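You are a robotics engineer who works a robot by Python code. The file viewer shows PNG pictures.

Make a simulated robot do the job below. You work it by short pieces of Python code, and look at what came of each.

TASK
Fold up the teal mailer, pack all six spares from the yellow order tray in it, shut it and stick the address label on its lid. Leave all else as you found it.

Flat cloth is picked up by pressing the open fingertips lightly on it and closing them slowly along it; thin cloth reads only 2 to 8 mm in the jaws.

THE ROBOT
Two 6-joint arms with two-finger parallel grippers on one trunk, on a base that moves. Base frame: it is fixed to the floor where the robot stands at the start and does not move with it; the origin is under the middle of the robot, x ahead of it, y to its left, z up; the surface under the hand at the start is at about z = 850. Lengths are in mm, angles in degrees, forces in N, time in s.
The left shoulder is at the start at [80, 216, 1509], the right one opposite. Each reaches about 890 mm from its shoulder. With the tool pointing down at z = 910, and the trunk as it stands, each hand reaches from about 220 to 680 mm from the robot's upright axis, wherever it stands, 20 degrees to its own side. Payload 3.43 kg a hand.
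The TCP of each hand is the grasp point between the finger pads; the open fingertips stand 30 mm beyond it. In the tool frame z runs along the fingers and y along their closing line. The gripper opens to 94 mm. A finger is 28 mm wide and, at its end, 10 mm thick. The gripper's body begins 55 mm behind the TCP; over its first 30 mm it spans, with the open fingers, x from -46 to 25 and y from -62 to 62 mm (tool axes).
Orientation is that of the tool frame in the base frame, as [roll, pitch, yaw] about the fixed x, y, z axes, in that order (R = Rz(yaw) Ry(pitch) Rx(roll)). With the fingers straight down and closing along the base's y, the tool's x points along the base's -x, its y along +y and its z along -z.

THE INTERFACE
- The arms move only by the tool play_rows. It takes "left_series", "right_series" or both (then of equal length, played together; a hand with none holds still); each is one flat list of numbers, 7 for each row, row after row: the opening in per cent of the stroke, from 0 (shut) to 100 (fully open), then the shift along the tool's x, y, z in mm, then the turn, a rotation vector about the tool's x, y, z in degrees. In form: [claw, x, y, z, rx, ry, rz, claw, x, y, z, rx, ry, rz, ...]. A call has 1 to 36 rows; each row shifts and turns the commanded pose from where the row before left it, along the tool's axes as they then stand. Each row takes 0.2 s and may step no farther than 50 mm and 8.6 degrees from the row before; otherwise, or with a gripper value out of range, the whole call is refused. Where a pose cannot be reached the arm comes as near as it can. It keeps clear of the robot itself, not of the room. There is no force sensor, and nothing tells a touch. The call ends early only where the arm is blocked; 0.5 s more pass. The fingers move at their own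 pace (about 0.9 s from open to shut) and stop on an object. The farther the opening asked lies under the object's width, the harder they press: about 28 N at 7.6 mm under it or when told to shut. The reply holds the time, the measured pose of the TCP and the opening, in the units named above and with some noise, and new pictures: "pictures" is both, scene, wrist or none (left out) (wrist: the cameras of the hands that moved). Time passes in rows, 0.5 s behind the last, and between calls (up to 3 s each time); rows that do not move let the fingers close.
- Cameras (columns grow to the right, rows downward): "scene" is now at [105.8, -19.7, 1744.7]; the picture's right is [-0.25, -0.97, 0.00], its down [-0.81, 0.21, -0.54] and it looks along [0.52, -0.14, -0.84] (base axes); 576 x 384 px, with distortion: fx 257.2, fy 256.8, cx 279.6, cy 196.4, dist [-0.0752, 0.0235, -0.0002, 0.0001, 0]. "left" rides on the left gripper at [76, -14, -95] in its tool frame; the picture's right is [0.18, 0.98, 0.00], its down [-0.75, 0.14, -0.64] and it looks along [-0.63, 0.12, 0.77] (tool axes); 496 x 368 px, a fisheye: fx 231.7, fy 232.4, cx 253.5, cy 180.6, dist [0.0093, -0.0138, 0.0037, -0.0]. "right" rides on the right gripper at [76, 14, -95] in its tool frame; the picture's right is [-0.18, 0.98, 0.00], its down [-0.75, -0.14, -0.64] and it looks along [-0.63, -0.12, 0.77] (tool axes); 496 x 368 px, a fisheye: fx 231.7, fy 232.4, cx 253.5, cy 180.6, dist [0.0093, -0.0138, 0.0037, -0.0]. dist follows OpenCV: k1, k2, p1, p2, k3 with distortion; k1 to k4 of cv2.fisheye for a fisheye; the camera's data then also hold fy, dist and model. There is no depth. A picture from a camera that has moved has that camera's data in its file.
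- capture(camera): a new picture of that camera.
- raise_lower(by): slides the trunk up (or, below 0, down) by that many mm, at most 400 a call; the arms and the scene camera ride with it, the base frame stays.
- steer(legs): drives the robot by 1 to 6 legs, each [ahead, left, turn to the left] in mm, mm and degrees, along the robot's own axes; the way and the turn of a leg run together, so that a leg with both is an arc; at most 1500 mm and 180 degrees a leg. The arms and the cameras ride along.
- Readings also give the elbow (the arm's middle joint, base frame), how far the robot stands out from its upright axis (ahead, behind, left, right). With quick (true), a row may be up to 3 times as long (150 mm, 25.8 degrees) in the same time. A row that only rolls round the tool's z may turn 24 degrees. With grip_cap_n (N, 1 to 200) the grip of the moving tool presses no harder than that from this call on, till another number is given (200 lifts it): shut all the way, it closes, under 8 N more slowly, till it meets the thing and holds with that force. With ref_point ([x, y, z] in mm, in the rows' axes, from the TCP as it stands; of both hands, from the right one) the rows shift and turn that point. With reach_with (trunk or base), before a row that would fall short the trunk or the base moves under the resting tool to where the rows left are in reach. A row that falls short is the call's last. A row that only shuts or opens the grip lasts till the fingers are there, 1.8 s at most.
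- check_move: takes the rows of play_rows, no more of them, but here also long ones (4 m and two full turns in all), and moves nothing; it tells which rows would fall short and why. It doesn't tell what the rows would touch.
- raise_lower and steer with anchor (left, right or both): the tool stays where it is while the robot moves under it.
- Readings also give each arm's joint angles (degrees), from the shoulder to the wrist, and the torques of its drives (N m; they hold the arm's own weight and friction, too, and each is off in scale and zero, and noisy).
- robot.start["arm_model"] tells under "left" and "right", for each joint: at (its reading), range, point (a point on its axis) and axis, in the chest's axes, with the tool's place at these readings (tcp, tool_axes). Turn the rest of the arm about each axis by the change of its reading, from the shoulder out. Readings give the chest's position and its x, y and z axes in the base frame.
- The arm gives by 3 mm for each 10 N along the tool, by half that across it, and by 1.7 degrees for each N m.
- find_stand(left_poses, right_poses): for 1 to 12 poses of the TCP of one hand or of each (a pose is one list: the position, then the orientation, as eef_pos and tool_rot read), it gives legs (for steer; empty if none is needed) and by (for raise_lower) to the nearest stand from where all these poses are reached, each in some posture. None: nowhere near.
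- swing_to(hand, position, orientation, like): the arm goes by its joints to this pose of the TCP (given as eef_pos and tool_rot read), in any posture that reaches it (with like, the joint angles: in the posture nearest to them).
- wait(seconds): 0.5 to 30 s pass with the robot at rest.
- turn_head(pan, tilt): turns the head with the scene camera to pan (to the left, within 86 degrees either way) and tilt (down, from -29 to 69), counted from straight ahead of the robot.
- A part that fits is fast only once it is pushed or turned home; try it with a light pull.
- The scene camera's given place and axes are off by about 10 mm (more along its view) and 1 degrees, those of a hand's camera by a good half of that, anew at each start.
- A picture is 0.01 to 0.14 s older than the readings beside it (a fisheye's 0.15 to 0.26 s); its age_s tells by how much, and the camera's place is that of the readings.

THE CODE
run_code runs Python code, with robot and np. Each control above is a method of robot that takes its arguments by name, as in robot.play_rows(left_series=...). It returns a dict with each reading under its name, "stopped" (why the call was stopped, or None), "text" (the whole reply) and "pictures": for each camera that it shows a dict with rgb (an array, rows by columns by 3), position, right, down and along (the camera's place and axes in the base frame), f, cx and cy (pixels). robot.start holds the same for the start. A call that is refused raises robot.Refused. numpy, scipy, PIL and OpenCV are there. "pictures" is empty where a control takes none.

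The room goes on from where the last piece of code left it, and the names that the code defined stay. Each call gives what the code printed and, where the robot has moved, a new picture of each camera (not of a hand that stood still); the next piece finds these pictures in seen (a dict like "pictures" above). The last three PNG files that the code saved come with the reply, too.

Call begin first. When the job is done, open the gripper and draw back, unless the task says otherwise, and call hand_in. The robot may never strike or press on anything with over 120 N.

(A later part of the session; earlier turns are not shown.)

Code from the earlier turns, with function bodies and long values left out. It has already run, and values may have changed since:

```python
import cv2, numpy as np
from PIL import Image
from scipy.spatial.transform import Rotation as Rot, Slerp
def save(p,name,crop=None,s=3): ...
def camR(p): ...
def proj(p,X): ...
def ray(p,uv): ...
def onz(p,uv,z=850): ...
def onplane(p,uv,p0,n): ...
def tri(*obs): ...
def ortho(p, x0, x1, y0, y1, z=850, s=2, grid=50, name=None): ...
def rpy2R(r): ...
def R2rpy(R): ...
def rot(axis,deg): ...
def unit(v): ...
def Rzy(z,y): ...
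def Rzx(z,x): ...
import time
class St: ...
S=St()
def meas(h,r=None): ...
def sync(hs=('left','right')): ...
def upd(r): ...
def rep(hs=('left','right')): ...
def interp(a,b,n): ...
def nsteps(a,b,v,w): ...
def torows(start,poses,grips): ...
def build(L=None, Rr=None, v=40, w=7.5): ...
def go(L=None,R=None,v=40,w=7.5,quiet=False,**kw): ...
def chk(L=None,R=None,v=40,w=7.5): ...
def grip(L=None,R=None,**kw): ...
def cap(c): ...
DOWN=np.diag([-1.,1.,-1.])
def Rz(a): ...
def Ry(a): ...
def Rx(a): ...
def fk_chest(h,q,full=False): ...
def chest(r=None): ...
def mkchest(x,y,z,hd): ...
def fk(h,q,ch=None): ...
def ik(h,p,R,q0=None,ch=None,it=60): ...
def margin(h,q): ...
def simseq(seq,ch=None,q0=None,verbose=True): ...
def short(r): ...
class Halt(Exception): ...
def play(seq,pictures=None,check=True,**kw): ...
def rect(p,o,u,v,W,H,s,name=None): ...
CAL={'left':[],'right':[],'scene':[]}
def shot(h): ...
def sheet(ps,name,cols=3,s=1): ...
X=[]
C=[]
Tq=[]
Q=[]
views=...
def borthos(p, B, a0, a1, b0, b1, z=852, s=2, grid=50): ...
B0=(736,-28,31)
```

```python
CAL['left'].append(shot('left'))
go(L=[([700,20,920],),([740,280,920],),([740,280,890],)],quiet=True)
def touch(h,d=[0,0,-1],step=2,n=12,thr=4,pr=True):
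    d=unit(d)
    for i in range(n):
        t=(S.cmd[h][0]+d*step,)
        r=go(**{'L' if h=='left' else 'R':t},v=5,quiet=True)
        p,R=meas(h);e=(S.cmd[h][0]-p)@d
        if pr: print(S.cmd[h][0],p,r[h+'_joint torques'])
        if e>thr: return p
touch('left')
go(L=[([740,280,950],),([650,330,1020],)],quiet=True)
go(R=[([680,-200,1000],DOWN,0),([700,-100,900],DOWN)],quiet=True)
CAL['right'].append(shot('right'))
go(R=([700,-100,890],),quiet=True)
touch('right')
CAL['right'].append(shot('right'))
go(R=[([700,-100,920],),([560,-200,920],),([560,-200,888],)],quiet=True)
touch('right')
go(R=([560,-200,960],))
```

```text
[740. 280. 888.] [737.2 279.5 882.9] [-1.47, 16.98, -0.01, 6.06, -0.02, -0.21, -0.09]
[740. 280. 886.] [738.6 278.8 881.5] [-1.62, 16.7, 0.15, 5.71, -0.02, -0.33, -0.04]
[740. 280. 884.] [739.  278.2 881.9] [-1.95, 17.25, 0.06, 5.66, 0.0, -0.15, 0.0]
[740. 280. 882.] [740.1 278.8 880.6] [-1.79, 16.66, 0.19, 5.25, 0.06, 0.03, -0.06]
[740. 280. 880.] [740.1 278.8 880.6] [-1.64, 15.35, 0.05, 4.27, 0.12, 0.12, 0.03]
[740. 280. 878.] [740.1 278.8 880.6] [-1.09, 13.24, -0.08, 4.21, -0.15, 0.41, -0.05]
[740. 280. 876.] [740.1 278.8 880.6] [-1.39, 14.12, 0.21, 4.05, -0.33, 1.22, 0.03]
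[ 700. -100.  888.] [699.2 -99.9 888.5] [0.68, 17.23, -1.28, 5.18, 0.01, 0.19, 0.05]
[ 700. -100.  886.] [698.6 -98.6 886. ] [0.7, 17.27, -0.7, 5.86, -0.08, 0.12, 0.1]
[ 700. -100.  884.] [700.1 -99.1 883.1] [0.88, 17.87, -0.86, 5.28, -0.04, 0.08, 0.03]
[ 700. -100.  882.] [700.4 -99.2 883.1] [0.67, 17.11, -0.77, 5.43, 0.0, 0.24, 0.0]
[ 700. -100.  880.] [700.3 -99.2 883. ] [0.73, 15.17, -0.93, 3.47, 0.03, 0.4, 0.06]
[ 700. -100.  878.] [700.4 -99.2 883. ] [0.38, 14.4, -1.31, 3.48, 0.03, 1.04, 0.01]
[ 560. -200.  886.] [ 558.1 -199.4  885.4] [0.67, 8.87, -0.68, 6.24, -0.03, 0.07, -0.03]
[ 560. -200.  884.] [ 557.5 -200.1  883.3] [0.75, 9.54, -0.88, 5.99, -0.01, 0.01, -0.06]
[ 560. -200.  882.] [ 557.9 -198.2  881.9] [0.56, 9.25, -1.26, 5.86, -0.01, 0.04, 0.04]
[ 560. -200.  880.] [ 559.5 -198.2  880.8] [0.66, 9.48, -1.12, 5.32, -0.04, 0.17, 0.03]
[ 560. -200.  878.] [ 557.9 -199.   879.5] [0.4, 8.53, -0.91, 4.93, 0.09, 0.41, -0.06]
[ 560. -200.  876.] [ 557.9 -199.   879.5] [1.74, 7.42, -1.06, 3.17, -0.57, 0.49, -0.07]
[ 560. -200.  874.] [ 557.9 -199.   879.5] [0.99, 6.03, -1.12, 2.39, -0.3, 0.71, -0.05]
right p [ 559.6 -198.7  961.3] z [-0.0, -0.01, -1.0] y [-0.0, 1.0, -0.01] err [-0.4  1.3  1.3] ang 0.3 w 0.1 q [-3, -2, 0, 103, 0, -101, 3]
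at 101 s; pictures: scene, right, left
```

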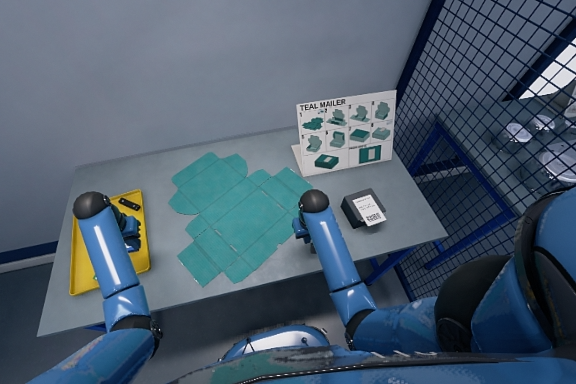

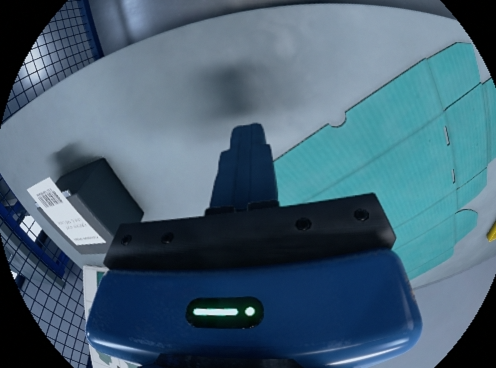

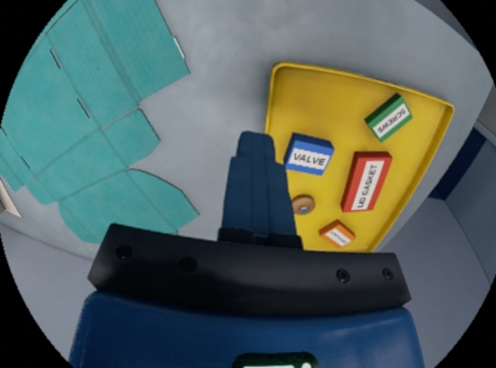

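```python
from scipy.optimize import least_squares
from scipy.ndimage import map_coordinates
def tealness(rgb):
    f=rgb.astype(np.float32)+1
    return (f[...,1]-f[...,0])/(f[...,1]+f[...,0]+10)
def edgepts(p,n=350):
    f=p['rgb'].astype(np.float32)
    t=tealness(p['rgb']); teal=(t>.16)&(f[...,1]>f[...,2]*.9)&(f[...,1]>60)
    grey=(np.abs(t)<.09)&(f.mean(2)>85)
    nl,lab,st,_=cv2.connectedComponentsWithStats(teal.astype(np.uint8))
    big=np.isin(lab,[i for i in range(1,nl) if st[i,4]>1500]).astype(np.uint8)
    big=cv2.morphologyEx(big,cv2.MORPH_CLOSE,np.ones((3,3),np.uint8))
    cs,_=cv2.findContours(big,cv2.RETR_EXTERNAL,cv2.CHAIN_APPROX_NONE)
    pts=np.concatenate([c[:,0] for c in cs]).astype(float)
    d=cv2.GaussianBlur(big.astype(np.float32),(0,0),1.5);gx=cv2.Sobel(d,cv2.CV_32F,1,0);gy=cv2.Sobel(d,cv2.CV_32F,0,1)
    gr=cv2.GaussianBlur(f[...,1]-f[...,0],(0,0),.5)
    out=[];H,W=big.shape
    for x,y in pts:
        g=-np.array([gx[int(y),int(x)],gy[int(y),int(x)]]);nn=np.linalg.norm(g)
        if nn<.5: continue
        g/=nn;o=np.array([x,y])+5*g;i=np.array([x,y])-4*g
        if not(3<o[0]<W-3 and 3<o[1]<H-3 and 3<i[0]<W-3 and 3<i[1]<H-3): continue
        if not grey[int(o[1]+.5),int(o[0]+.5)]: continue
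        s=np.linspace(-3,4,29);v=map_coordinates(gr,[y+s*g[1],x+s*g[0]],order=1)
        m=(v[0]+v[-1])/2;k=np.argmax(v<m)
        if k==0: continue
        ss=s[k-1]+(v[k-1]-m)/(v[k-1]-v[k])*.25
        out.append([x+ss*g[0],y+ss*g[1]])
    out=np.array(out)
    if len(out)>n: out=out[np.linspace(0,len(out)-1,n).astype(int)]
    return out
def corr(p,x):
    q=dict(p);R=camR(p)
    q['position']=np.array(p['position'])+R.T@x[:3]
    R2=(R.T@Rot.from_rotvec(np.radians(x[3:6])).as_matrix()).T
    q['right'],q['down'],q['along']=R2
    return q
half=np.array([(-159,0),(-159,122),(-154,178),(-143,200),(-86,200),(-80,203),(-79,283),(79,283),(80,203),(86,200),(143,200),(154,178),(159,122),(162,120),(166,136),(178,152),(200,168),(235,184),(295,184),(318,118),(325,110),(380,108),(390,102),(394,90),(394,0)],float)
def poly(h): return np.concatenate([h,(h*[1,-1])[::-1][1:-1]])
def sdist(Pt,pg):
    a=pg;b=np.roll(pg,-1,0);ab=b-a
    t=np.clip(((Pt[:,None]-a)*ab).sum(2)/(ab*ab).sum(1),0,1)
    d=Pt[:,None]-(a+t[...,None]*ab);n=np.linalg.norm(d,axis=2);k=n.argmin(1);i=np.arange(len(Pt))
    dd=d[i,k];sg=np.sign(ab[k,0]*dd[:,1]-ab[k,1]*dd[:,0])
    return n[i,k]*sg,dd/np.maximum(n[i,k],1e-6)[:,None]
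obs=[(h,p,edgepts(p)) for h in CAL for p in CAL[h]]
obs=[o for o in obs if len(o[2])>20]
ci={'left':0,'right':6,'scene':12}
def res(x,per=False):
    B=x[18:21];hh=half+x[21:].reshape(-1,2);hh[0,1]=0;hh[-1,1]=0;pg=poly(hh);R=Rz(B[2])[:2,:2];out=[]
    for h,p,e in obs:
        q=corr(p,x[ci[h]:ci[h]+6]);X=onz(q,e,852.5)
        d,n=sdist((X[:,:2]-B[:2])@R,pg)
        n3=np.c_[n@R.T,np.zeros(len(n))]
        rr=X-q['position'];L=np.linalg.norm(rr,axis=1);rr/=L[:,None]
        t3=np.cross(n3,[0,0,1]);m=np.cross(rr,t3);m/=np.maximum(np.linalg.norm(m,axis=1),1e-6)[:,None]
        w=np.abs((m*n3).sum(1))*232/L
        out.append(d*np.minimum(w,1))
    if per: return out
    return np.concatenate(out+[x[:3]/5,x[3:6]/.5,x[6:9]/5,x[9:12]/.5,x[12:15]/8,x[15:18]/.8,x[21:]/5])
x0=np.zeros(21+half.size);x0[18:21]=[731,-30,30.6]
t0=time.time()
sol=least_squares(res,x0,loss='soft_l1',f_scale=1,max_nfev=12)
sol=least_squares(res,sol.x,loss='cauchy',f_scale=.7,max_nfev=12)
x=sol.x;print(time.time()-t0);print(np.round(x[:21],2).tolist());print(half+x[21:].reshape(-1,2))
for (h,p,e),r_ in zip(obs,res(x,True)): print(h,len(e),'%.2f'%np.median(np.abs(r_)),end='; ')
```

```text
74.33706521987915
[-0.33, -2.15, -0.24, -0.24, 0.43, -0.29, 2.6, 7.33, -9.99, 0.57, -0.27, -0.14, 5.79, -0.99, 12.1, -0.13, 0.2, 0.37, 728.02, -32.43, 30.91]
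[[-161.     0. ]
 [-161.2  111.6]
 [-155.   181.1]
 [-143.   205.1]
 [ -84.8  204.3]
 [-107.7 -436.9]
 [ -78.7  287.9]
 [  78.1  287.5]
 [  81.1  207.1]
 [  84.9  204.1]
 [ 142.6  205.1]
 [ 154.8  180.1]
 [ 158.9  123.7]
 [ 148.5 -816.7]
 [ 165.6  129.7]
 [ 178.1  148.2]
 [ 199.   165.8]
 [ 232.8  185.1]
 [ 294.5  185.3]
 [ 317.7  120.9]
 [ 328.   113. ]
 [ 381.9  111.5]
 [ 392.2  103.5]
 [ 396.4   91.8]
 [ 396.1    0. ]]
left 350 0.27; left 350 0.31; left 350 0.19; left 350 0.38; left 350 0.54; left 350 0.43; left 350 0.59; left 350 0.27; left 350 0.31; left 350 0.24; left 318 0.15; left 236 0.11; right 350 0.37; right 350 0.33; right 350 0.26; right 307 0.75; right 350 0.19; right 350 0.19; right 350 0.26; right 350 0.41; right 350 0.30; scene 350 0.07;
at 101 s; pictures: none, as the robot has not moved
```

```python
half=np.array([(-161,0),(-161,124),(-155,180),(-143,205),(-85,205),(-80,208),(-79,288),(79,288),(80,208),(85,205),(143,205),(155,180),(160,124),(162,120),(166,131),(178,149),(199,166),(233,185),(295,185),(319,119),(328,112),(382,111.5),(392,103.5),(396,92),(396,0)],float)
obs=[(h,p,e[::2]) for h,p,e in obs]
nd=sum(len(o[2]) for o in obs)
def res2(x):
    r=res(x); d=r[:nd]; r[:nd]=np.sign(d)*np.sqrt(np.log1p((d/.7)**2))*.7; r[nd+18:]*=3
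    return r
x0=x.copy();x0[21:]=0
sol=least_squares(res2,x0,max_nfev=12);x=sol.x
print(np.round(x[:21],2).tolist());HALF=half+x[21:].reshape(-1,2);print(HALF.T)
XC={h:x[ci[h]:ci[h]+6].copy() for h in ci}; B=x[18:21].copy()
def fix(p,h=None): return corr(p,XC[h or p['cam']])
ims=[]
for h,k in (('left',0),('right',0),('left',-2),('right',-2)):
    p=CAL[h][k];q=fix(p);pt,R=p['tcp'];im=cv2.resize(p['rgb'],None,fx=3,fy=3,interpolation=cv2.INTER_CUBIC)
    im=np.clip(255*(im/255.)**.6,0,255).astype(np.uint8)
    w=47 if k==0 else 0
    for sx in (-14,-7,0,7,14):
      for sy in (w,-w,w+10,-w-10):
        for zz in (30,0):
          u=proj(q,pt+R@[sx,sy,zz])[0]*3+1;cv2.circle(im,tuple(u.astype(int)),2,(255,0,0) if zz else (255,255,0),-1)
    ims.append(im[280:800,200:1200])
sheet(ims[:2],'a.png',1);sheet(ims[2:],'b.png',1)
```

```text
[-0.32, -2.14, -0.26, -0.24, 0.43, -0.28, 2.58, 7.28, -10.0, 0.56, -0.27, -0.13, 3.48, -0.89, 10.88, -0.12, 0.33, 0.34, 727.87, -32.5, 30.91]
[[-161.1 -160.8 -154.7 -142.9  -84.9  -81.6  -78.7   78.3   81.2   84.9  142.8  155.   158.9  162.3  166.8  178.3  199.   232.9  294.6  318.4  328.1  382.2
   392.2  396.5  396.3]
 [   0.   121.5  181.   205.1  204.2  208.2  287.9  287.5  207.5  204.2  205.   180.2  124.4  120.1  131.1  148.3  165.6  185.1  185.3  119.6  113.   111.5
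   103.6   92.1    0. ]]
at 101 s; pictures: a.png, b.png
```

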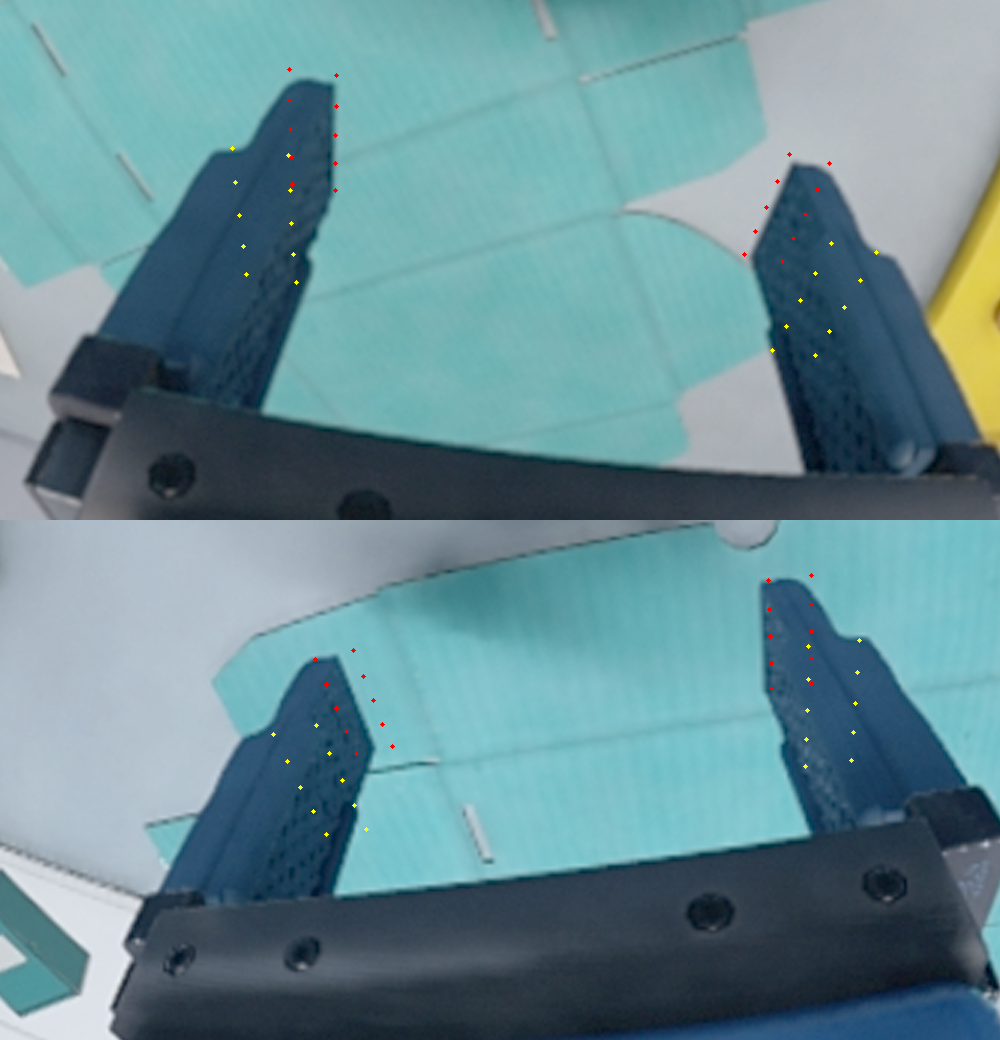

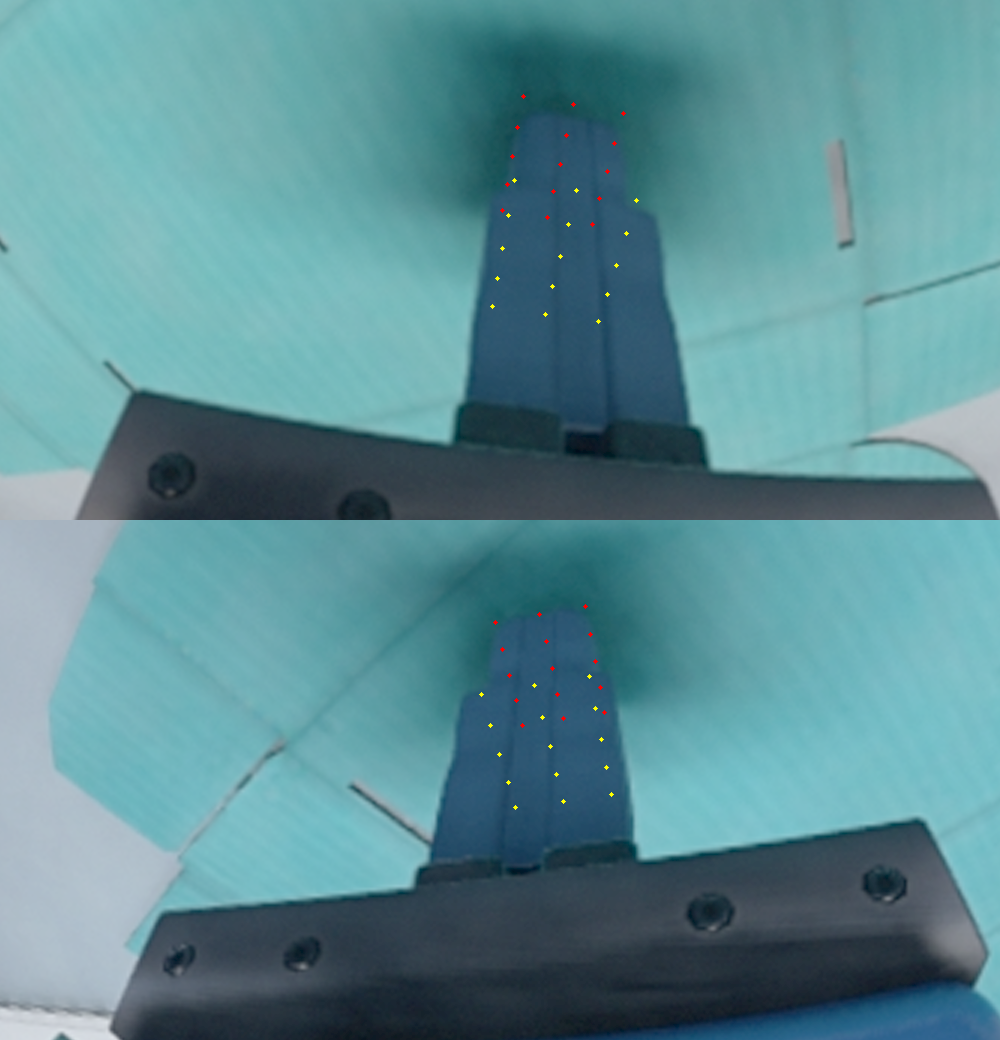

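```python
def bmerge(ps,B,a0,a1,b0,b1,s,z=853.2):
    R=Rz(B[2]); o=np.array([B[0],B[1],z])+R@[a1,b1,0]
    a,b=np.meshgrid((np.arange(int((b1-b0)*s))+.5)/s,(np.arange(int((a1-a0)*s))+.5)/s)
    X=o+a.reshape(-1,1)*(R@[0,-1,0])+b.reshape(-1,1)*(R@[-1,0,0])
    acc=np.zeros(a.shape+(3,));W=np.zeros(a.shape)
    for p in ps:
        q=fix(p);uv=proj(q,X).astype(np.float32);f=p['rgb'].astype(np.float32)
        m=((f[...,1]>75)&(f[...,1]>f[...,2]*.8)).astype(np.uint8);m=cv2.morphologyEx(m,cv2.MORPH_CLOSE,np.ones((5,5),np.uint8));m[250:]=0
        m=cv2.erode(m,np.ones((7,7),np.uint8))
        U,V=uv[:,0].reshape(a.shape),uv[:,1].reshape(a.shape)
        g=cv2.GaussianBlur(f[...,1]*m,(0,0),12)/(cv2.GaussianBlur(m.astype(np.float32),(0,0),12)+1e-3)
        f=f/(g[...,None]+1)*150
        d=X-q['position'];L=np.linalg.norm(d,axis=1)
        w=((np.abs(d[:,2])/L)/L*100).reshape(a.shape)**6*cv2.remap(m.astype(np.float32),U,V,cv2.INTER_LINEAR)
        acc+=cv2.remap(f,U,V,cv2.INTER_CUBIC)*w[...,None];W+=w
    im=acc/(W[...,None]+1e-12)
    return np.clip((im-100)*2+90,0,255).astype(np.uint8)
im=bmerge(CAL['left']+CAL['right'],B,-170,410,-20,300,2.5)
for v in range(-160,410,20): cv2.putText(im,str(v),(0,int((410-v)*2.5)+4),0,.4,(255,255,0),1); cv2.line(im,(32,int((410-v)*2.5)),(42,int((410-v)*2.5)),(255,0,0),1)
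Image.fromarray(im).save('a.png')
g=bmerge(CAL['left']+CAL['right'],B,-170,410,-300,300,2).astype(float)[...,1]
from scipy.signal import find_peaks
def prof(v,c0):
    v=cv2.GaussianBlur(v[None],(0,0),8)[0]-cv2.GaussianBlur(v[None],(0,0),1.2)[0]
    pk,_=find_peaks(v,height=5);return [(c0-(k+.5)/2,round(v[k])) for k in pk]
print('along a',prof(g[:,440:760].mean(1),410))
for a0,a1 in ((-150,-95),(-15,15),(95,140),(200,290)):
    print(a0,a1,prof(g[(410-a1)*2:(410-a0)*2].mean(0),300))
```

```text
along a [(np.float64(392.25), 6), (np.float64(324.75), 11), (np.float64(161.25), 15), (np.float64(102.25), 5), (np.float64(83.25), 13), (np.float64(-83.25), 16), (np.float64(-150.75), 5), (np.float64(-161.75), 19)]
-150 -95 [(np.float64(205.75), 8), (np.float64(125.75), 13), (np.float64(89.75), 7), (np.float64(-124.75), 11), (np.float64(-203.75), 12)]
-15 15 [(np.float64(285.25), 8), (np.float64(212.75), 9), (np.float64(205.25), 12), (np.float64(127.75), 12), (np.float64(94.75), 8), (np.float64(64.75), 5), (np.float64(25.75), 6), (np.float64(-128.75), 13), (np.float64(-203.75), 8), (np.float64(-211.25), 14), (np.float64(-294.75), 8)]
95 140 [(np.float64(206.25), 16), (np.float64(125.25), 16), (np.float64(-125.25), 10), (np.float64(-204.25), 8)]
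200 290 [(np.float64(186.25), 10), (np.float64(116.75), 9), (np.float64(-68.25), 10), (np.float64(-117.25), 9)]
at 101 s; pictures: a.png
```

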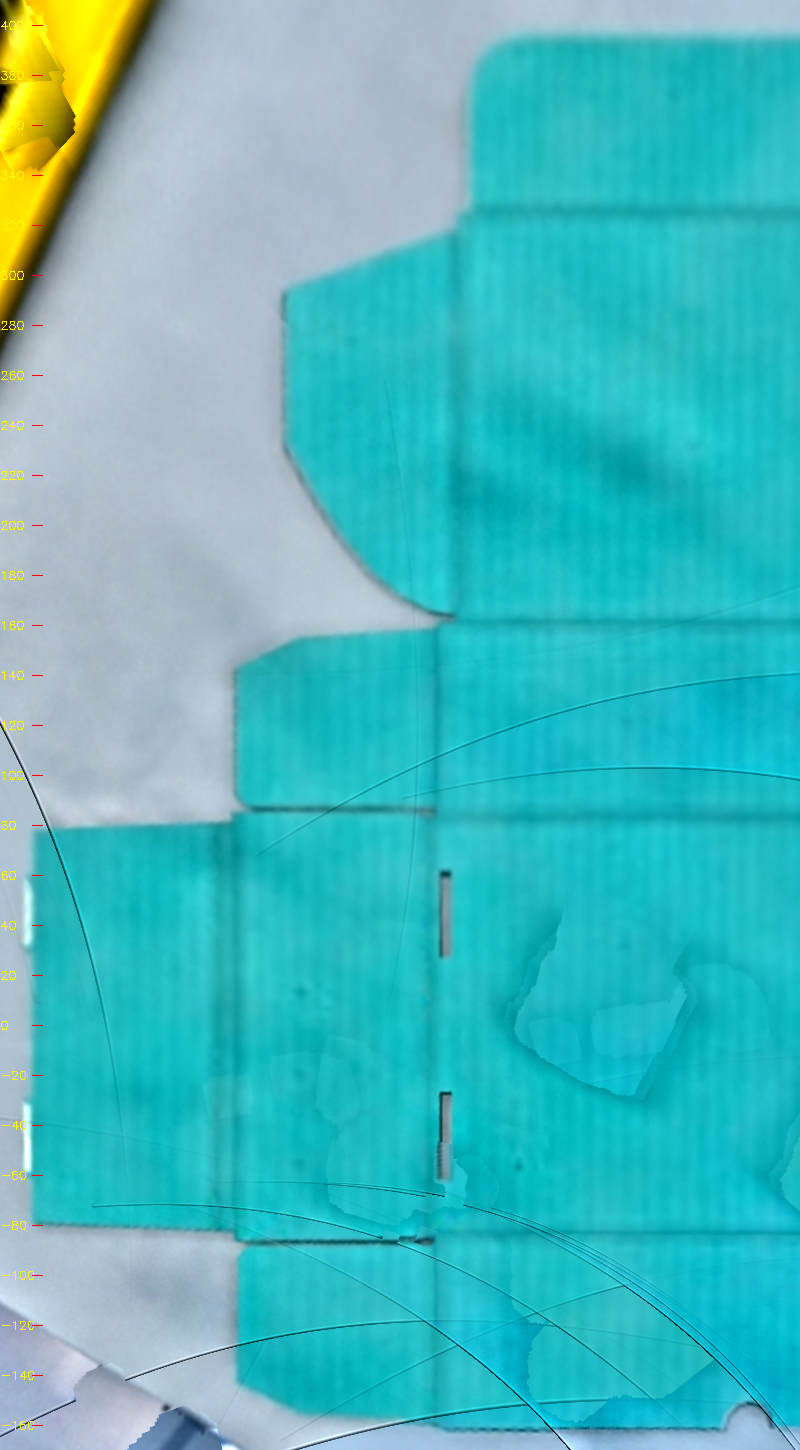

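```python
RL=Rx(-65)@Rz(-90)@DOWN
print(RL.round(2))
go(L=([640,130,1030],RL,100),R=([640,-30,1020],Rz(90)@DOWN,60))
g1=shot('left'); t1=meas('right')
go(R=([640,-30,1020],Rz(0)@DOWN,60))
g2=shot('left'); t2=meas('right')
go(R=([640,-30,960],Rz(0)@DOWN,60))
g3=shot('left'); t3=meas('right')
def toolview(g,t,u,off=0,s=4):
    p,R=t;uu=R[:,u];n=np.cross(uu,R[:,2])
    if n@(g['position']-p)<0:n=-n
    im=rect(fix(g),p-uu*110-R[:,2]*190+n*off,uu,R[:,2],220,230,s)
    im=np.clip(255*(im/255.)**.6,0,255).astype(np.uint8)
    for a in range(-100,101,20):
        cv2.putText(im,str(a),(int((a+110)*s)-10,12),0,.4,(255,255,0),1)
        for b in range(-170,40,20): cv2.drawMarker(im,(int((a+110)*s),int((b+190)*s)),(255,0,0),cv2.MARKER_CROSS,5,1);cv2.putText(im,str(b),(0,int((b+190)*s)),0,.4,(255,255,0),1)
    return im
Image.fromarray(toolview(g1,t1,1,14)).save('a.png');sheet([toolview(g2,t2,0,40,3.5),toolview(g3,t3,0,40,3.5)],'b.png')
```

```text
[[-0.   1.   0. ]
 [ 0.4  0.  -0.9]
 [-0.9 -0.  -0.4]]
left p [ 643.4  129.7 1028.9] z [0.0, -0.91, -0.42] y [1.0, 0.0, 0.0] err [ 3.4 -0.3 -1.1] ang 0.1 w 93.4 q [13, 13, 0, 75, 64, -101, -98]
right p [ 639.8  -28.8 1023.2] z [-0.0, 0.0, -1.0] y [-1.0, 0.0, 0.0] err [-0.2  1.2  3.2] ang 0.2 w 56.5 q [-24, 18, 0, 89, 0, -106, -66]
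right p [ 639.2  -29.4 1020.7] z [-0.0, -0.0, -1.0] y [-0.0, 1.0, -0.0] err [-0.8  0.6  0.7] ang 0.2 w 56.5 q [-24, 18, 0, 88, 0, -106, 24]
right p [643.8 -31.3 959.8] z [-0.01, -0.0, -1.0] y [-0.0, 1.0, -0.0] err [ 3.8 -1.3 -0.2] ang 0.3 w 56.5 q [-24, 17, 0, 78, 0, -95, 24]
at 110 s; pictures: scene, right, left, a.png, b.png
```

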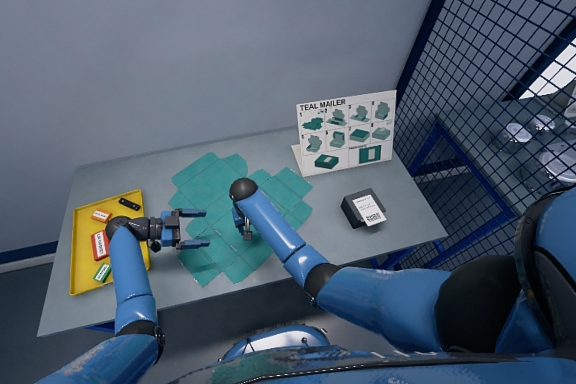

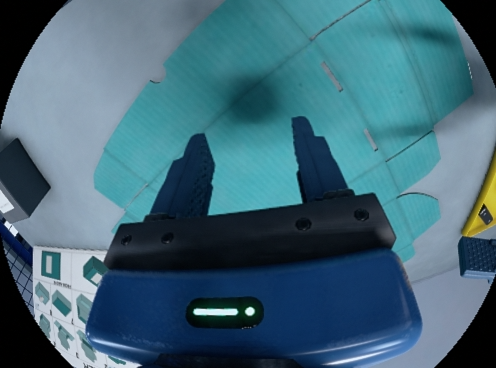

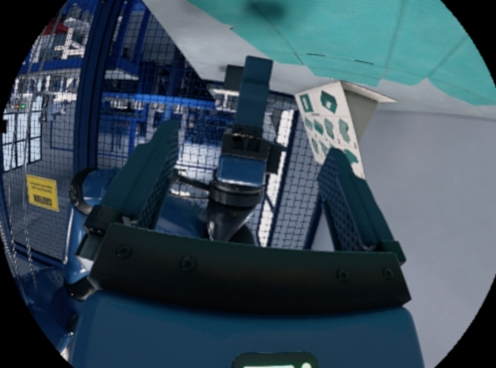

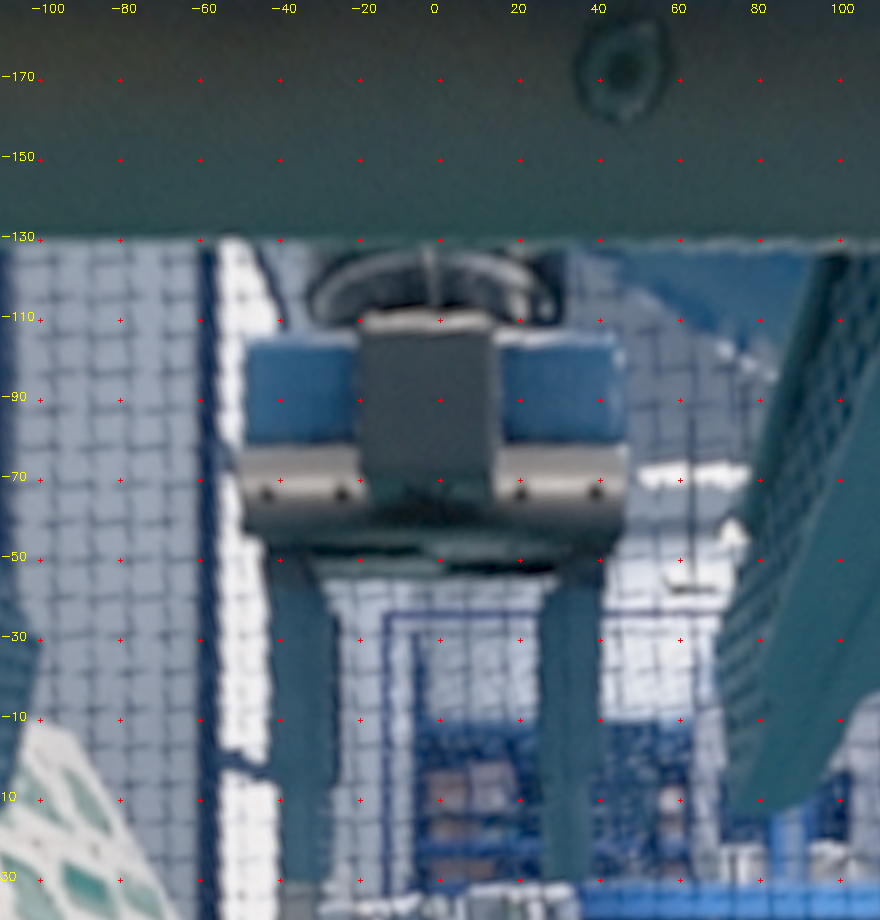

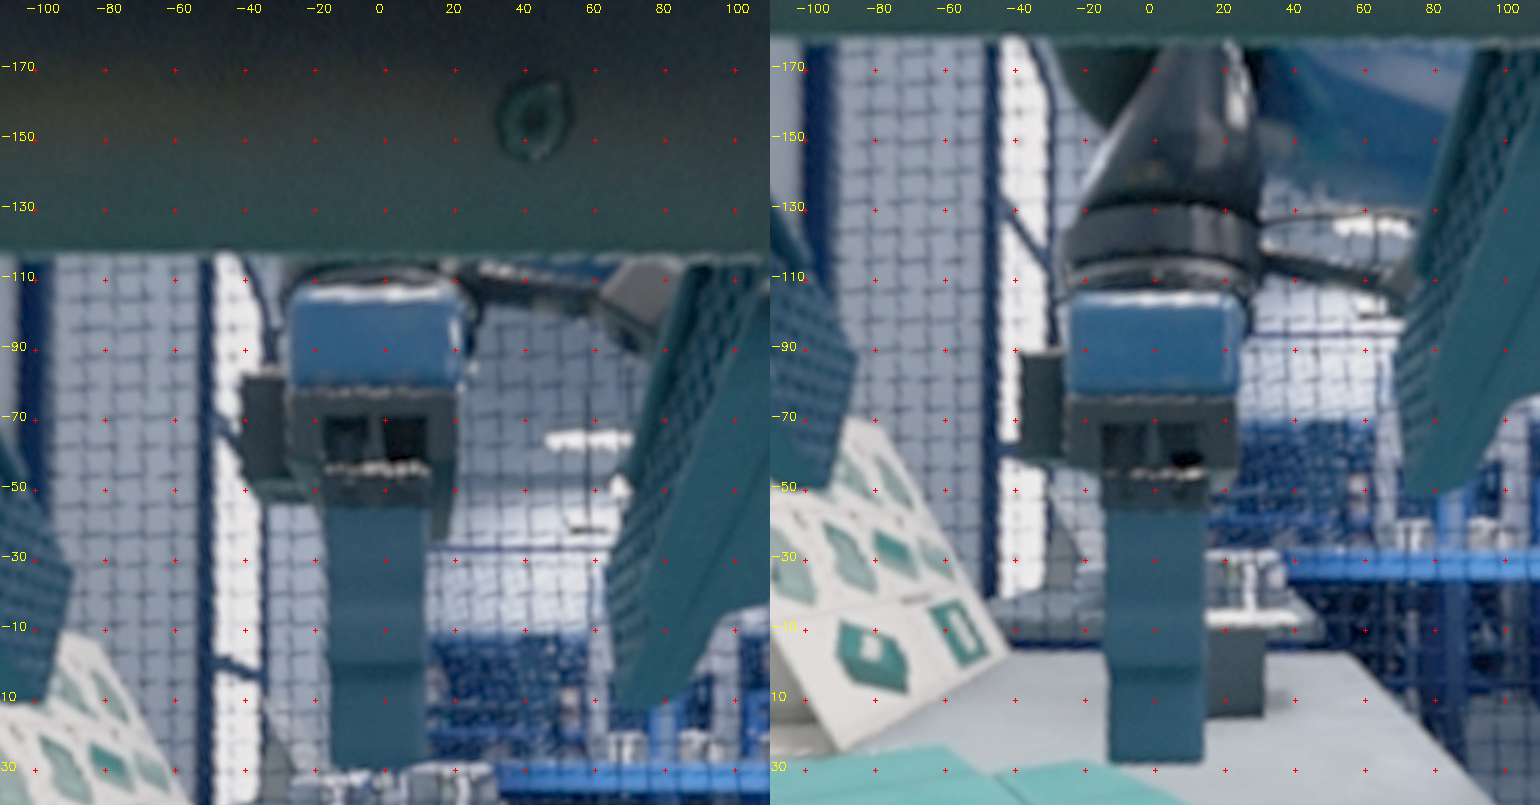

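```python
src4=r'''
def W(a,b,z,Bb=None):
    Bb=B if Bb is None else Bb
    return np.array([Bb[0],Bb[1],850.])+Rz(Bb[2])@np.array([a,b,z],float)
def toB(p,Bb=None):
    Bb=B if Bb is None else Bb
    return (np.array(p,float)-np.array([Bb[0],Bb[1],850.]))@Rz(Bb[2])
def T(tip,R,g=None,off=(0,0,30)):
    return (np.array(tip,float)-R@np.array(off,float),R,g)
def tip(h,off=(0,0,30)):
    p,R=meas(h);return p+R@np.array(off,float)
def fitflat(ps,B0,sel=None):
    pg=poly(HALF);X=np.concatenate([onz(fix(p),edgepts(p),852.5)[:,:2] for p in ps])
    def f(b): return sdist((X-b[:2])@Rz(b[2])[:2,:2],pg)[0]
    s=least_squares(f,np.array(B0,float),loss='soft_l1',f_scale=3);s=least_squares(f,s.x,loss='cauchy',f_scale=1)
    print('fit',s.x,'med %.2f'%np.median(np.abs(f(s.x))));return s.x
'''
open('h4.py','w').write(src4); exec(src4)
Rb=Rz(B[2])@DOWN
go(L=([640,250,1000],DOWN,0),R=([700,-150,1000],Rb,0),quiet=True)
go(L=[T(W(0,150,40),Rb,0),T(W(0,150,10),Rb,0)],R=[T(W(0,-150,40),Rb,0),T(W(0,-150,10),Rb,0)],quiet=True)
go(L=T(W(0,150,-1),Rb,0),R=T(W(0,-150,-1),Rb,0),v=4)
Bs=[np.array([705,5,30.9]),np.array([690,15,15]),np.array([675,15,0])]
go(L=[T(W(0,150,-1,b),Rz(b[2])@DOWN) for b in Bs],R=[T(W(0,-150,-1,b),Rz(b[2])@DOWN) for b in Bs],v=10,w=3)
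B=Bs[-1]
go(L=T(W(0,150,130),DOWN,100),R=T(W(0,-150,130),DOWN,100))
B=fitflat([shot('left'),shot('right')],B); fitflat([shot('scene')],B)
```

```text
right IK FAIL row 4 of 6 p [ 804.9 -161.2  920. ] e 18 q [ -5.2  55.9   0.    2.    0.  -57.4 -25.6]
Traceback (most recent call last):
  File "code20", line 22, in <module>
    go(L=[T(W(0,150,40),Rb,0),T(W(0,150,10),Rb,0)],R=[T(W(0,-150,40),Rb,0),T(W(0,-150,10),Rb,0)],quiet=True)
    ~~^^^^^^^^^^^^^^^^^^^^^^^^^^^^^^^^^^^^^^^^^^^^^^^^^^^^^^^^^^^^^^^^^^^^^^^^^^^^^^^^^^^^^^^^^^^^^^^^^^^^^^
Halt: ik
at 114 s; pictures: scene, right, left
```

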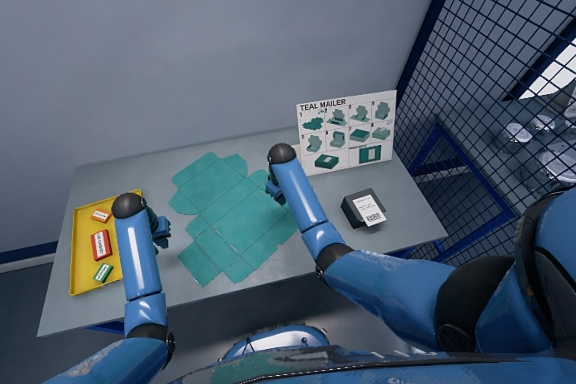

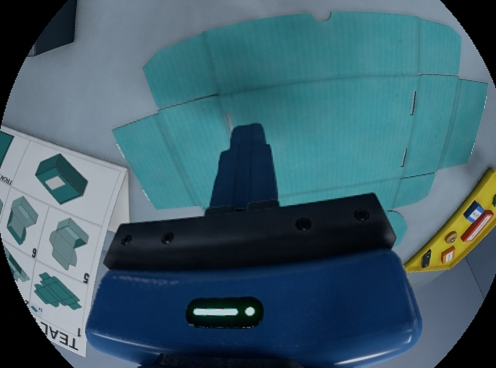

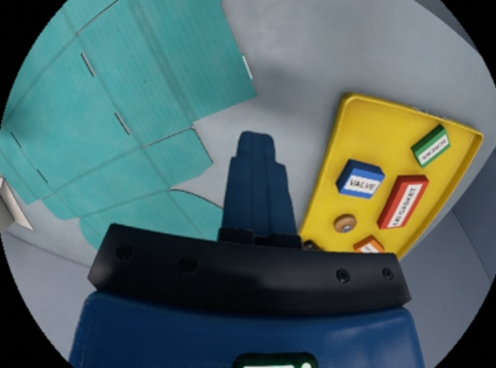

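```python
def trunk(by,**kw):
    r=upd(robot.raise_lower(by=by,**kw)); sync(); print('chest',r['chest position'],r['stopped'])
trunk(-70)
go(L=[T(W(0,150,70),Rb,0),T(W(0,150,12),Rb,0)],R=[T(W(0,-150,70),Rb,0),T(W(0,-150,12),Rb,0)],quiet=True)
go(L=T(W(0,150,-1),Rb,0),R=T(W(0,-150,-1),Rb,0),v=4)
Bs=[np.array([705,5,30.9]),np.array([690,15,15]),np.array([675,15,0])]
go(L=[T(W(0,150,-1,b),Rz(b[2])@DOWN) for b in Bs],R=[T(W(0,-150,-1,b),Rz(b[2])@DOWN) for b in Bs],v=10,w=3)
B=Bs[-1]
go(L=T(W(0,150,110),DOWN,100),R=T(W(0,-150,110),DOWN,100))
B=fitflat([shot('left'),shot('right')],B); fitflat([shot('scene')],B)
```

```text
chest [139.8, 1.0, 1439.0] None
right IK FAIL row 3 of 4 p [ 804.9 -161.2  879. ] e 2 q [ -5.1  55.9   0.    6.2  -0.  -61.9 -25.7]
Traceback (most recent call last):
  File "code21", line 6, in <module>
    go(L=T(W(0,150,-1),Rb,0),R=T(W(0,-150,-1),Rb,0),v=4)
    ~~^^^^^^^^^^^^^^^^^^^^^^^^^^^^^^^^^^^^^^^^^^^^^^^^^^
Halt: ik
at 117 s; pictures: scene, right, left
```

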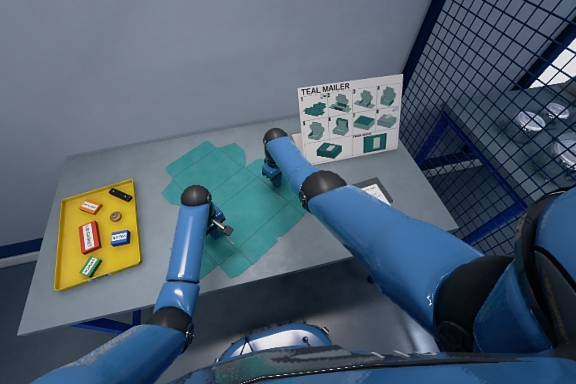

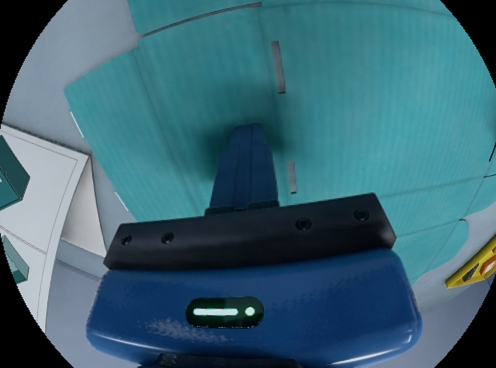

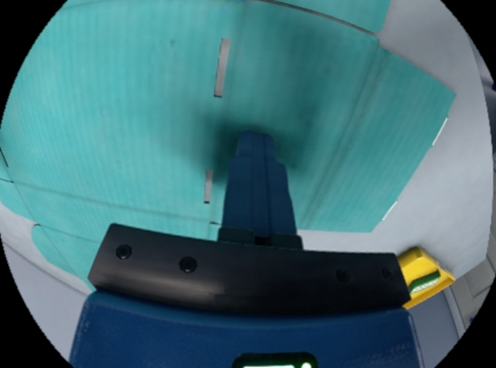

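```python
def drive(legs,**kw):
    r=upd(robot.steer(legs=legs,**kw)); sync(); print('base',r['robot x, y, heading'],r['stopped'])
go(L=T(W(0,150,30),Rb,0),R=T(W(-20,-150,30),Rb,0),quiet=True)
drive([[60,0,0]],anchor='both')
go(L=T(W(0,150,12),Rb,0),R=T(W(-20,-150,12),Rb,0),quiet=True)
go(L=T(W(0,150,-1),Rb,0),R=T(W(-20,-150,-1),Rb,0),v=4)
Bs=[np.array([705,5,30.9]),np.array([690,15,15]),np.array([675,15,0])]
go(L=[T(W(0,150,-1,b),Rz(b[2])@DOWN) for b in Bs],R=[T(W(-20,-150,-1,b),Rz(b[2])@DOWN) for b in Bs],v=10,w=3)
B=Bs[-1]
go(L=T(W(0,150,100),DOWN,100),R=T(W(0,-150,100),DOWN,100))
B=fitflat([shot('left'),shot('right')],B); fitflat([shot('scene')],B)
```

```text
base [198.9, 0.8, -0.0] None
left p [650.8  94.4 884.1] z [0.0, -0.0, -1.0] y [-0.51, 0.86, -0.0] err [-0.  -1.8  5.1] ang 0.4 w 0.1 q [-18, 6, 0, 92, 0, -97, 49]
right p [ 789.1 -170.6  883. ] z [0.0, -0.0, -1.0] y [-0.52, 0.86, -0.0] err [1.3 0.9 4. ] ang 0.2 w 0.0 q [-5, 27, 0, 62, 0, -88, -26]
left p [672.8 163.  882.7] z [0.0, -0.0, -1.0] y [-0.0, 1.0, -0.0] err [-2.2 -2.   3.7] ang 0.2 w 0.1 q [-8, 7, 0, 90, 0, -98, 8]
right p [ 653.4 -134.6  883.9] z [0.01, 0.0, -1.0] y [-0.0, 1.0, -0.0] err [-1.6  0.4  4.9] ang 0.4 w 0.0 q [-12, 4, 0, 94, 0, -98, 12]
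left small margin 0.6 [  -7.4    9.7    0.   104.6    0.  -114.4    7.3]
right small margin 0.8 [ -11.2   10.3    0.   103.8    0.  -114.2   11.4]
left p [675.3 163.  979.1] z [0.0, -0.0, -1.0] y [0.0, 1.0, -0.0] err [ 0.3 -2.  -0.9] ang 0.3 w 93.6 q [-8, 9, 0, 105, 0, -114, 7]
right p [ 674.8 -134.6  978.8] z [0.0, -0.01, -1.0] y [-0.0, 1.0, -0.01] err [-0.2  0.4 -1.2] ang 0.3 w 87.8 q [-11, 10, 0, 104, 0, -114, 11]
fit [699.9   8.6  12.5] med 0.83
fit [701.    8.5  12.7] med 0.63
at 128 s; pictures: scene, right, left
```

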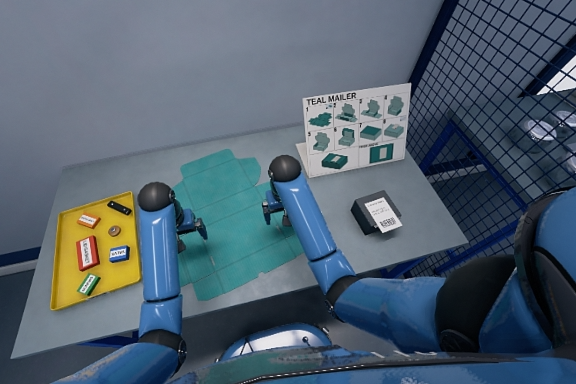

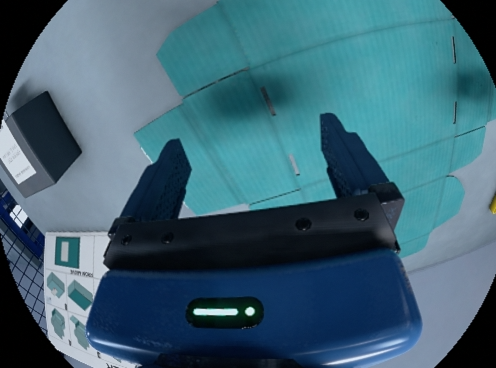

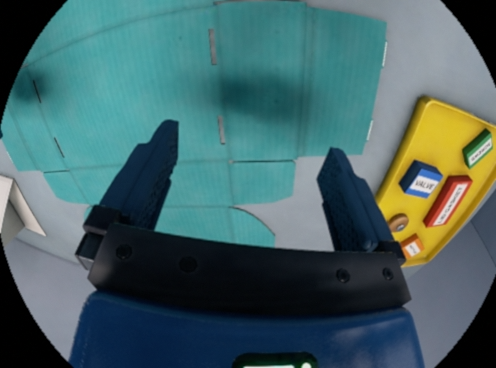

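```python
def drag(B1,la=(0,110),ra=(0,-110),z=-1,n=2,v=6,watch=False):
    global B
    Rb=Rz(B[2])@DOWN
    go(L=[T(W(*la,40),Rb,0),T(W(*la,10),Rb,0)],R=[T(W(*ra,40),Rb,0),T(W(*ra,10),Rb,0)],quiet=True)
    go(L=T(W(*la,z),Rb,0),R=T(W(*ra,z),Rb,0),v=4)
    B0=B.copy()
    for k in range(1,n+1):
        b=B0+(np.array(B1)-B0)*k/n
        go(L=T(W(*la,z,b),Rz(b[2])@DOWN),R=T(W(*ra,z,b),Rz(b[2])@DOWN),v=v,w=2,quiet=True)
        if watch: print(b,toB(tip('left'),b),toB(tip('right'),b),S.last['left_joint torques'],S.last['right_joint torques']);fitflat([shot('left'),shot('right')],b)
    B=np.array(B1,float)
    go(L=T(W(*la,80),Rz(B[2])@DOWN),R=T(W(*ra,80),Rz(B[2])@DOWN),quiet=True)
    B=fitflat([shot('left'),shot('right')],B)
drag([675,15,0],n=3,watch=True)
```

```text
left p [675.9 114.9 882.7] z [0.0, 0.0, -1.0] y [-0.22, 0.98, -0.0] err [-0.1 -1.1  3.7] ang 0.2 w 0.0 q [-14, 9, 0, 88, 0, -97, 27]
right p [723.2 -99.8 882.7] z [0.0, -0.0, -1.0] y [-0.22, 0.98, -0.01] err [-0.5 -1.   3.7] ang 0.4 w 0.3 q [-14, 17, 0, 77, 0, -94, 2]
[691.6  10.7   8.3] [  0.2 108.1   2.6] [   2.9 -111.     2.9] [-0.63, 7.04, 0.34, 4.06, -1.2, 0.16, -0.01] [0.61, 9.26, -0.64, 3.41, 0.32, -0.59, 0.03]
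fit [697.2   9.8  10.9] med 0.34
[683.3  12.9   4.2] [  0.5 108.1   3. ] [   3.2 -110.5    2.6] [-0.86, 6.46, -0.42, 3.36, -1.1, -0.03, -0.1] [-0.1, 8.02, -0.75, 2.4, 0.18, -0.8, 0.0]
fit [693.8  11.9   9. ] med 0.47
[675.  15.   0.] [ -0.5 107.5   3.3] [   3.  -110.6    3.1] [-1.34, 6.56, -0.14, 2.72, -0.21, 0.05, -0.05] [0.23, 7.77, -0.96, 2.69, 0.53, -0.55, -0.03]
fit [690.   13.8   7.4] med 0.76
fit [689.6  13.5   7.4] med 0.57
at 138 s; pictures: scene, right, left
```

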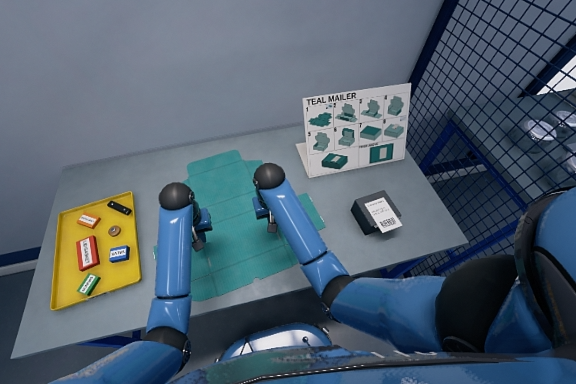

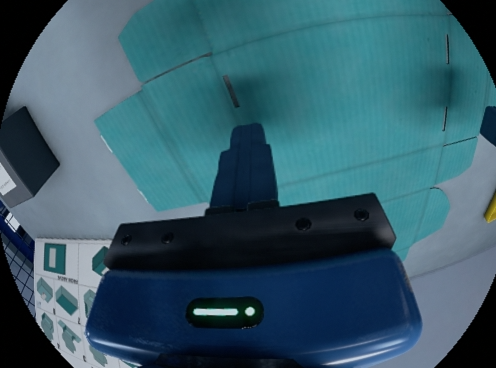

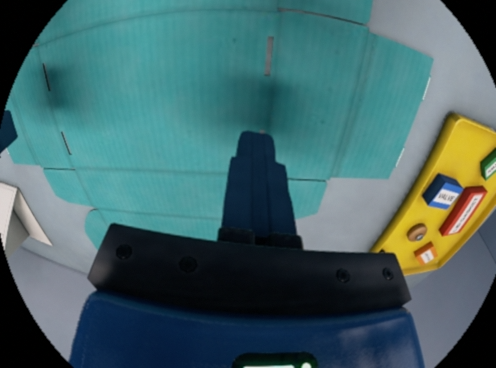

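```python
def RB(): return Rz(B[2])
RLh=RB()@Rz(-90)@DOWN
RRf=RB()@Ry(-10)@Rz(90)@DOWN
OFF=(0,47,30)
def fw(th,r,b=-40):
    t=np.radians(th); return W(-83.3-r*np.cos(t),b,1.6+r*np.sin(t))
go(L=[T(W(40,70,60),RLh,0),T(W(40,70,10),RLh,0)],R=[T(W(-170,-40,60),RRf,100,OFF),T(W(-170,-40,10),RRf,100,OFF)])
go(L=T(W(40,70,-4),RLh,0),R=T(W(-168,-40,1.5),RRf,100,OFF),v=4)
print(toB(tip('right',OFF)))
go(R=T(W(-163,-40,1.5),RRf,100,OFF),v=2);print(toB(tip('right',OFF)))
```

```text
left p [721.6  85.3 889.5] z [-0.0, -0.0, -1.0] y [0.99, 0.13, -0.0] err [ 1.3 -2.8 -0.5] ang 0.3 w 0.0 q [-16, 17, 0, 78, 0, -95, -66]
right p [568.7 -41.6 896.6] z [0.17, 0.02, -0.99] y [-0.98, -0.13, -0.17] err [ 1.8  1.1 -1.1] ang 0.2 w 94.2 q [-34, -8, 0, 109, -4, -92, -64]
left p [721.3  86.5 882.7] z [0.01, -0.0, -1.0] y [0.99, 0.13, 0.01] err [ 1.  -1.6  6.7] ang 0.5 w 0.0 q [-16, 17, 0, 76, 0, -94, -66]
right p [569.1 -43.1 889.9] z [0.17, 0.02, -0.99] y [-0.98, -0.13, -0.17] err [ 0.2 -0.7  0.7] ang 0.1 w 94.2 q [-33, -8, 0, 107, -4, -91, -64]
[-167.9  -40.8    2.3]
right p [574.7 -42.2 889.7] z [0.17, 0.02, -0.99] y [-0.98, -0.13, -0.17] err [ 0.9 -0.4  0.5] ang 0.2 w 94.2 q [-33, -7, 0, 107, -4, -91, -65]
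[-162.3  -40.7    2.1]
at 145 s; pictures: scene, right, left
```

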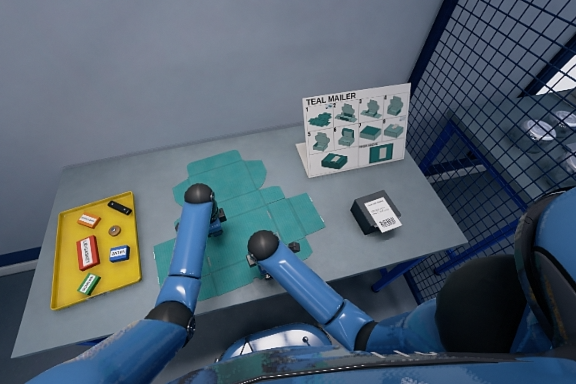

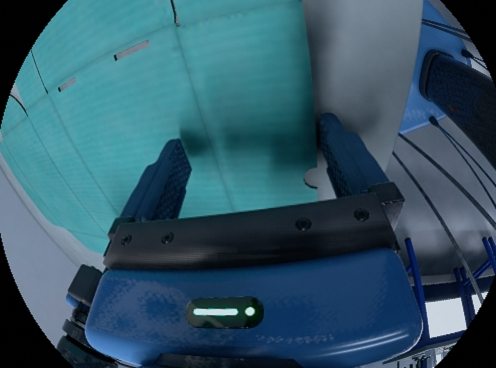

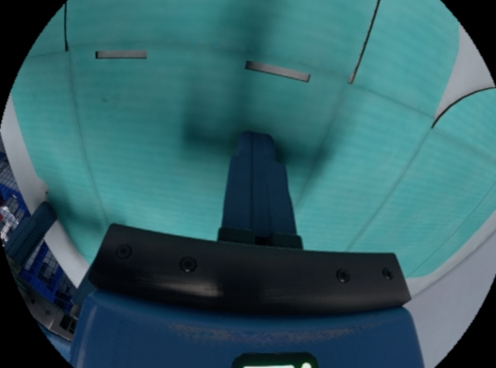

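```python
go(R=T(W(-157,-40,0.5),RRf,100,OFF),v=2);print(toB(tip('right',OFF)),S.last['right_joint torques'])
a=shot('right')
go(R=[T(fw(t,73),RRf,100,OFF) for t in (4,8,12,16,20)],v=3);print(toB(tip('right',OFF)),toB(fw(20,73)),S.last['right_joint torques'])
sheet([a,shot('right')],'a.png',2,1.6)
```

```text
right p [577.8 -42.  888.9] z [0.16, 0.02, -0.99] y [-0.98, -0.13, -0.16] err [-2.  -1.   0.7] ang 0.9 w 94.2 q [-32, -6, 0, 106, -4, -91, -66]
[-159.7  -40.8    1.8] [1.89, 11.88, -1.37, 6.21, -1.15, 2.15, -0.04]
right p [584.5 -41.8 914.5] z [0.17, 0.02, -0.98] y [-0.98, -0.13, -0.18] err [-0.4 -1.4  0.2] ang 0.1 w 94.2 q [-32, -5, 0, 109, -4, -95, -66]
[-152.4  -41.5   26.7] [-151.9  -40.    26.6] [0.21, 8.49, -1.34, 6.64, -0.2, 0.18, 0.05]
at 149 s; pictures: scene, right, a.png
```

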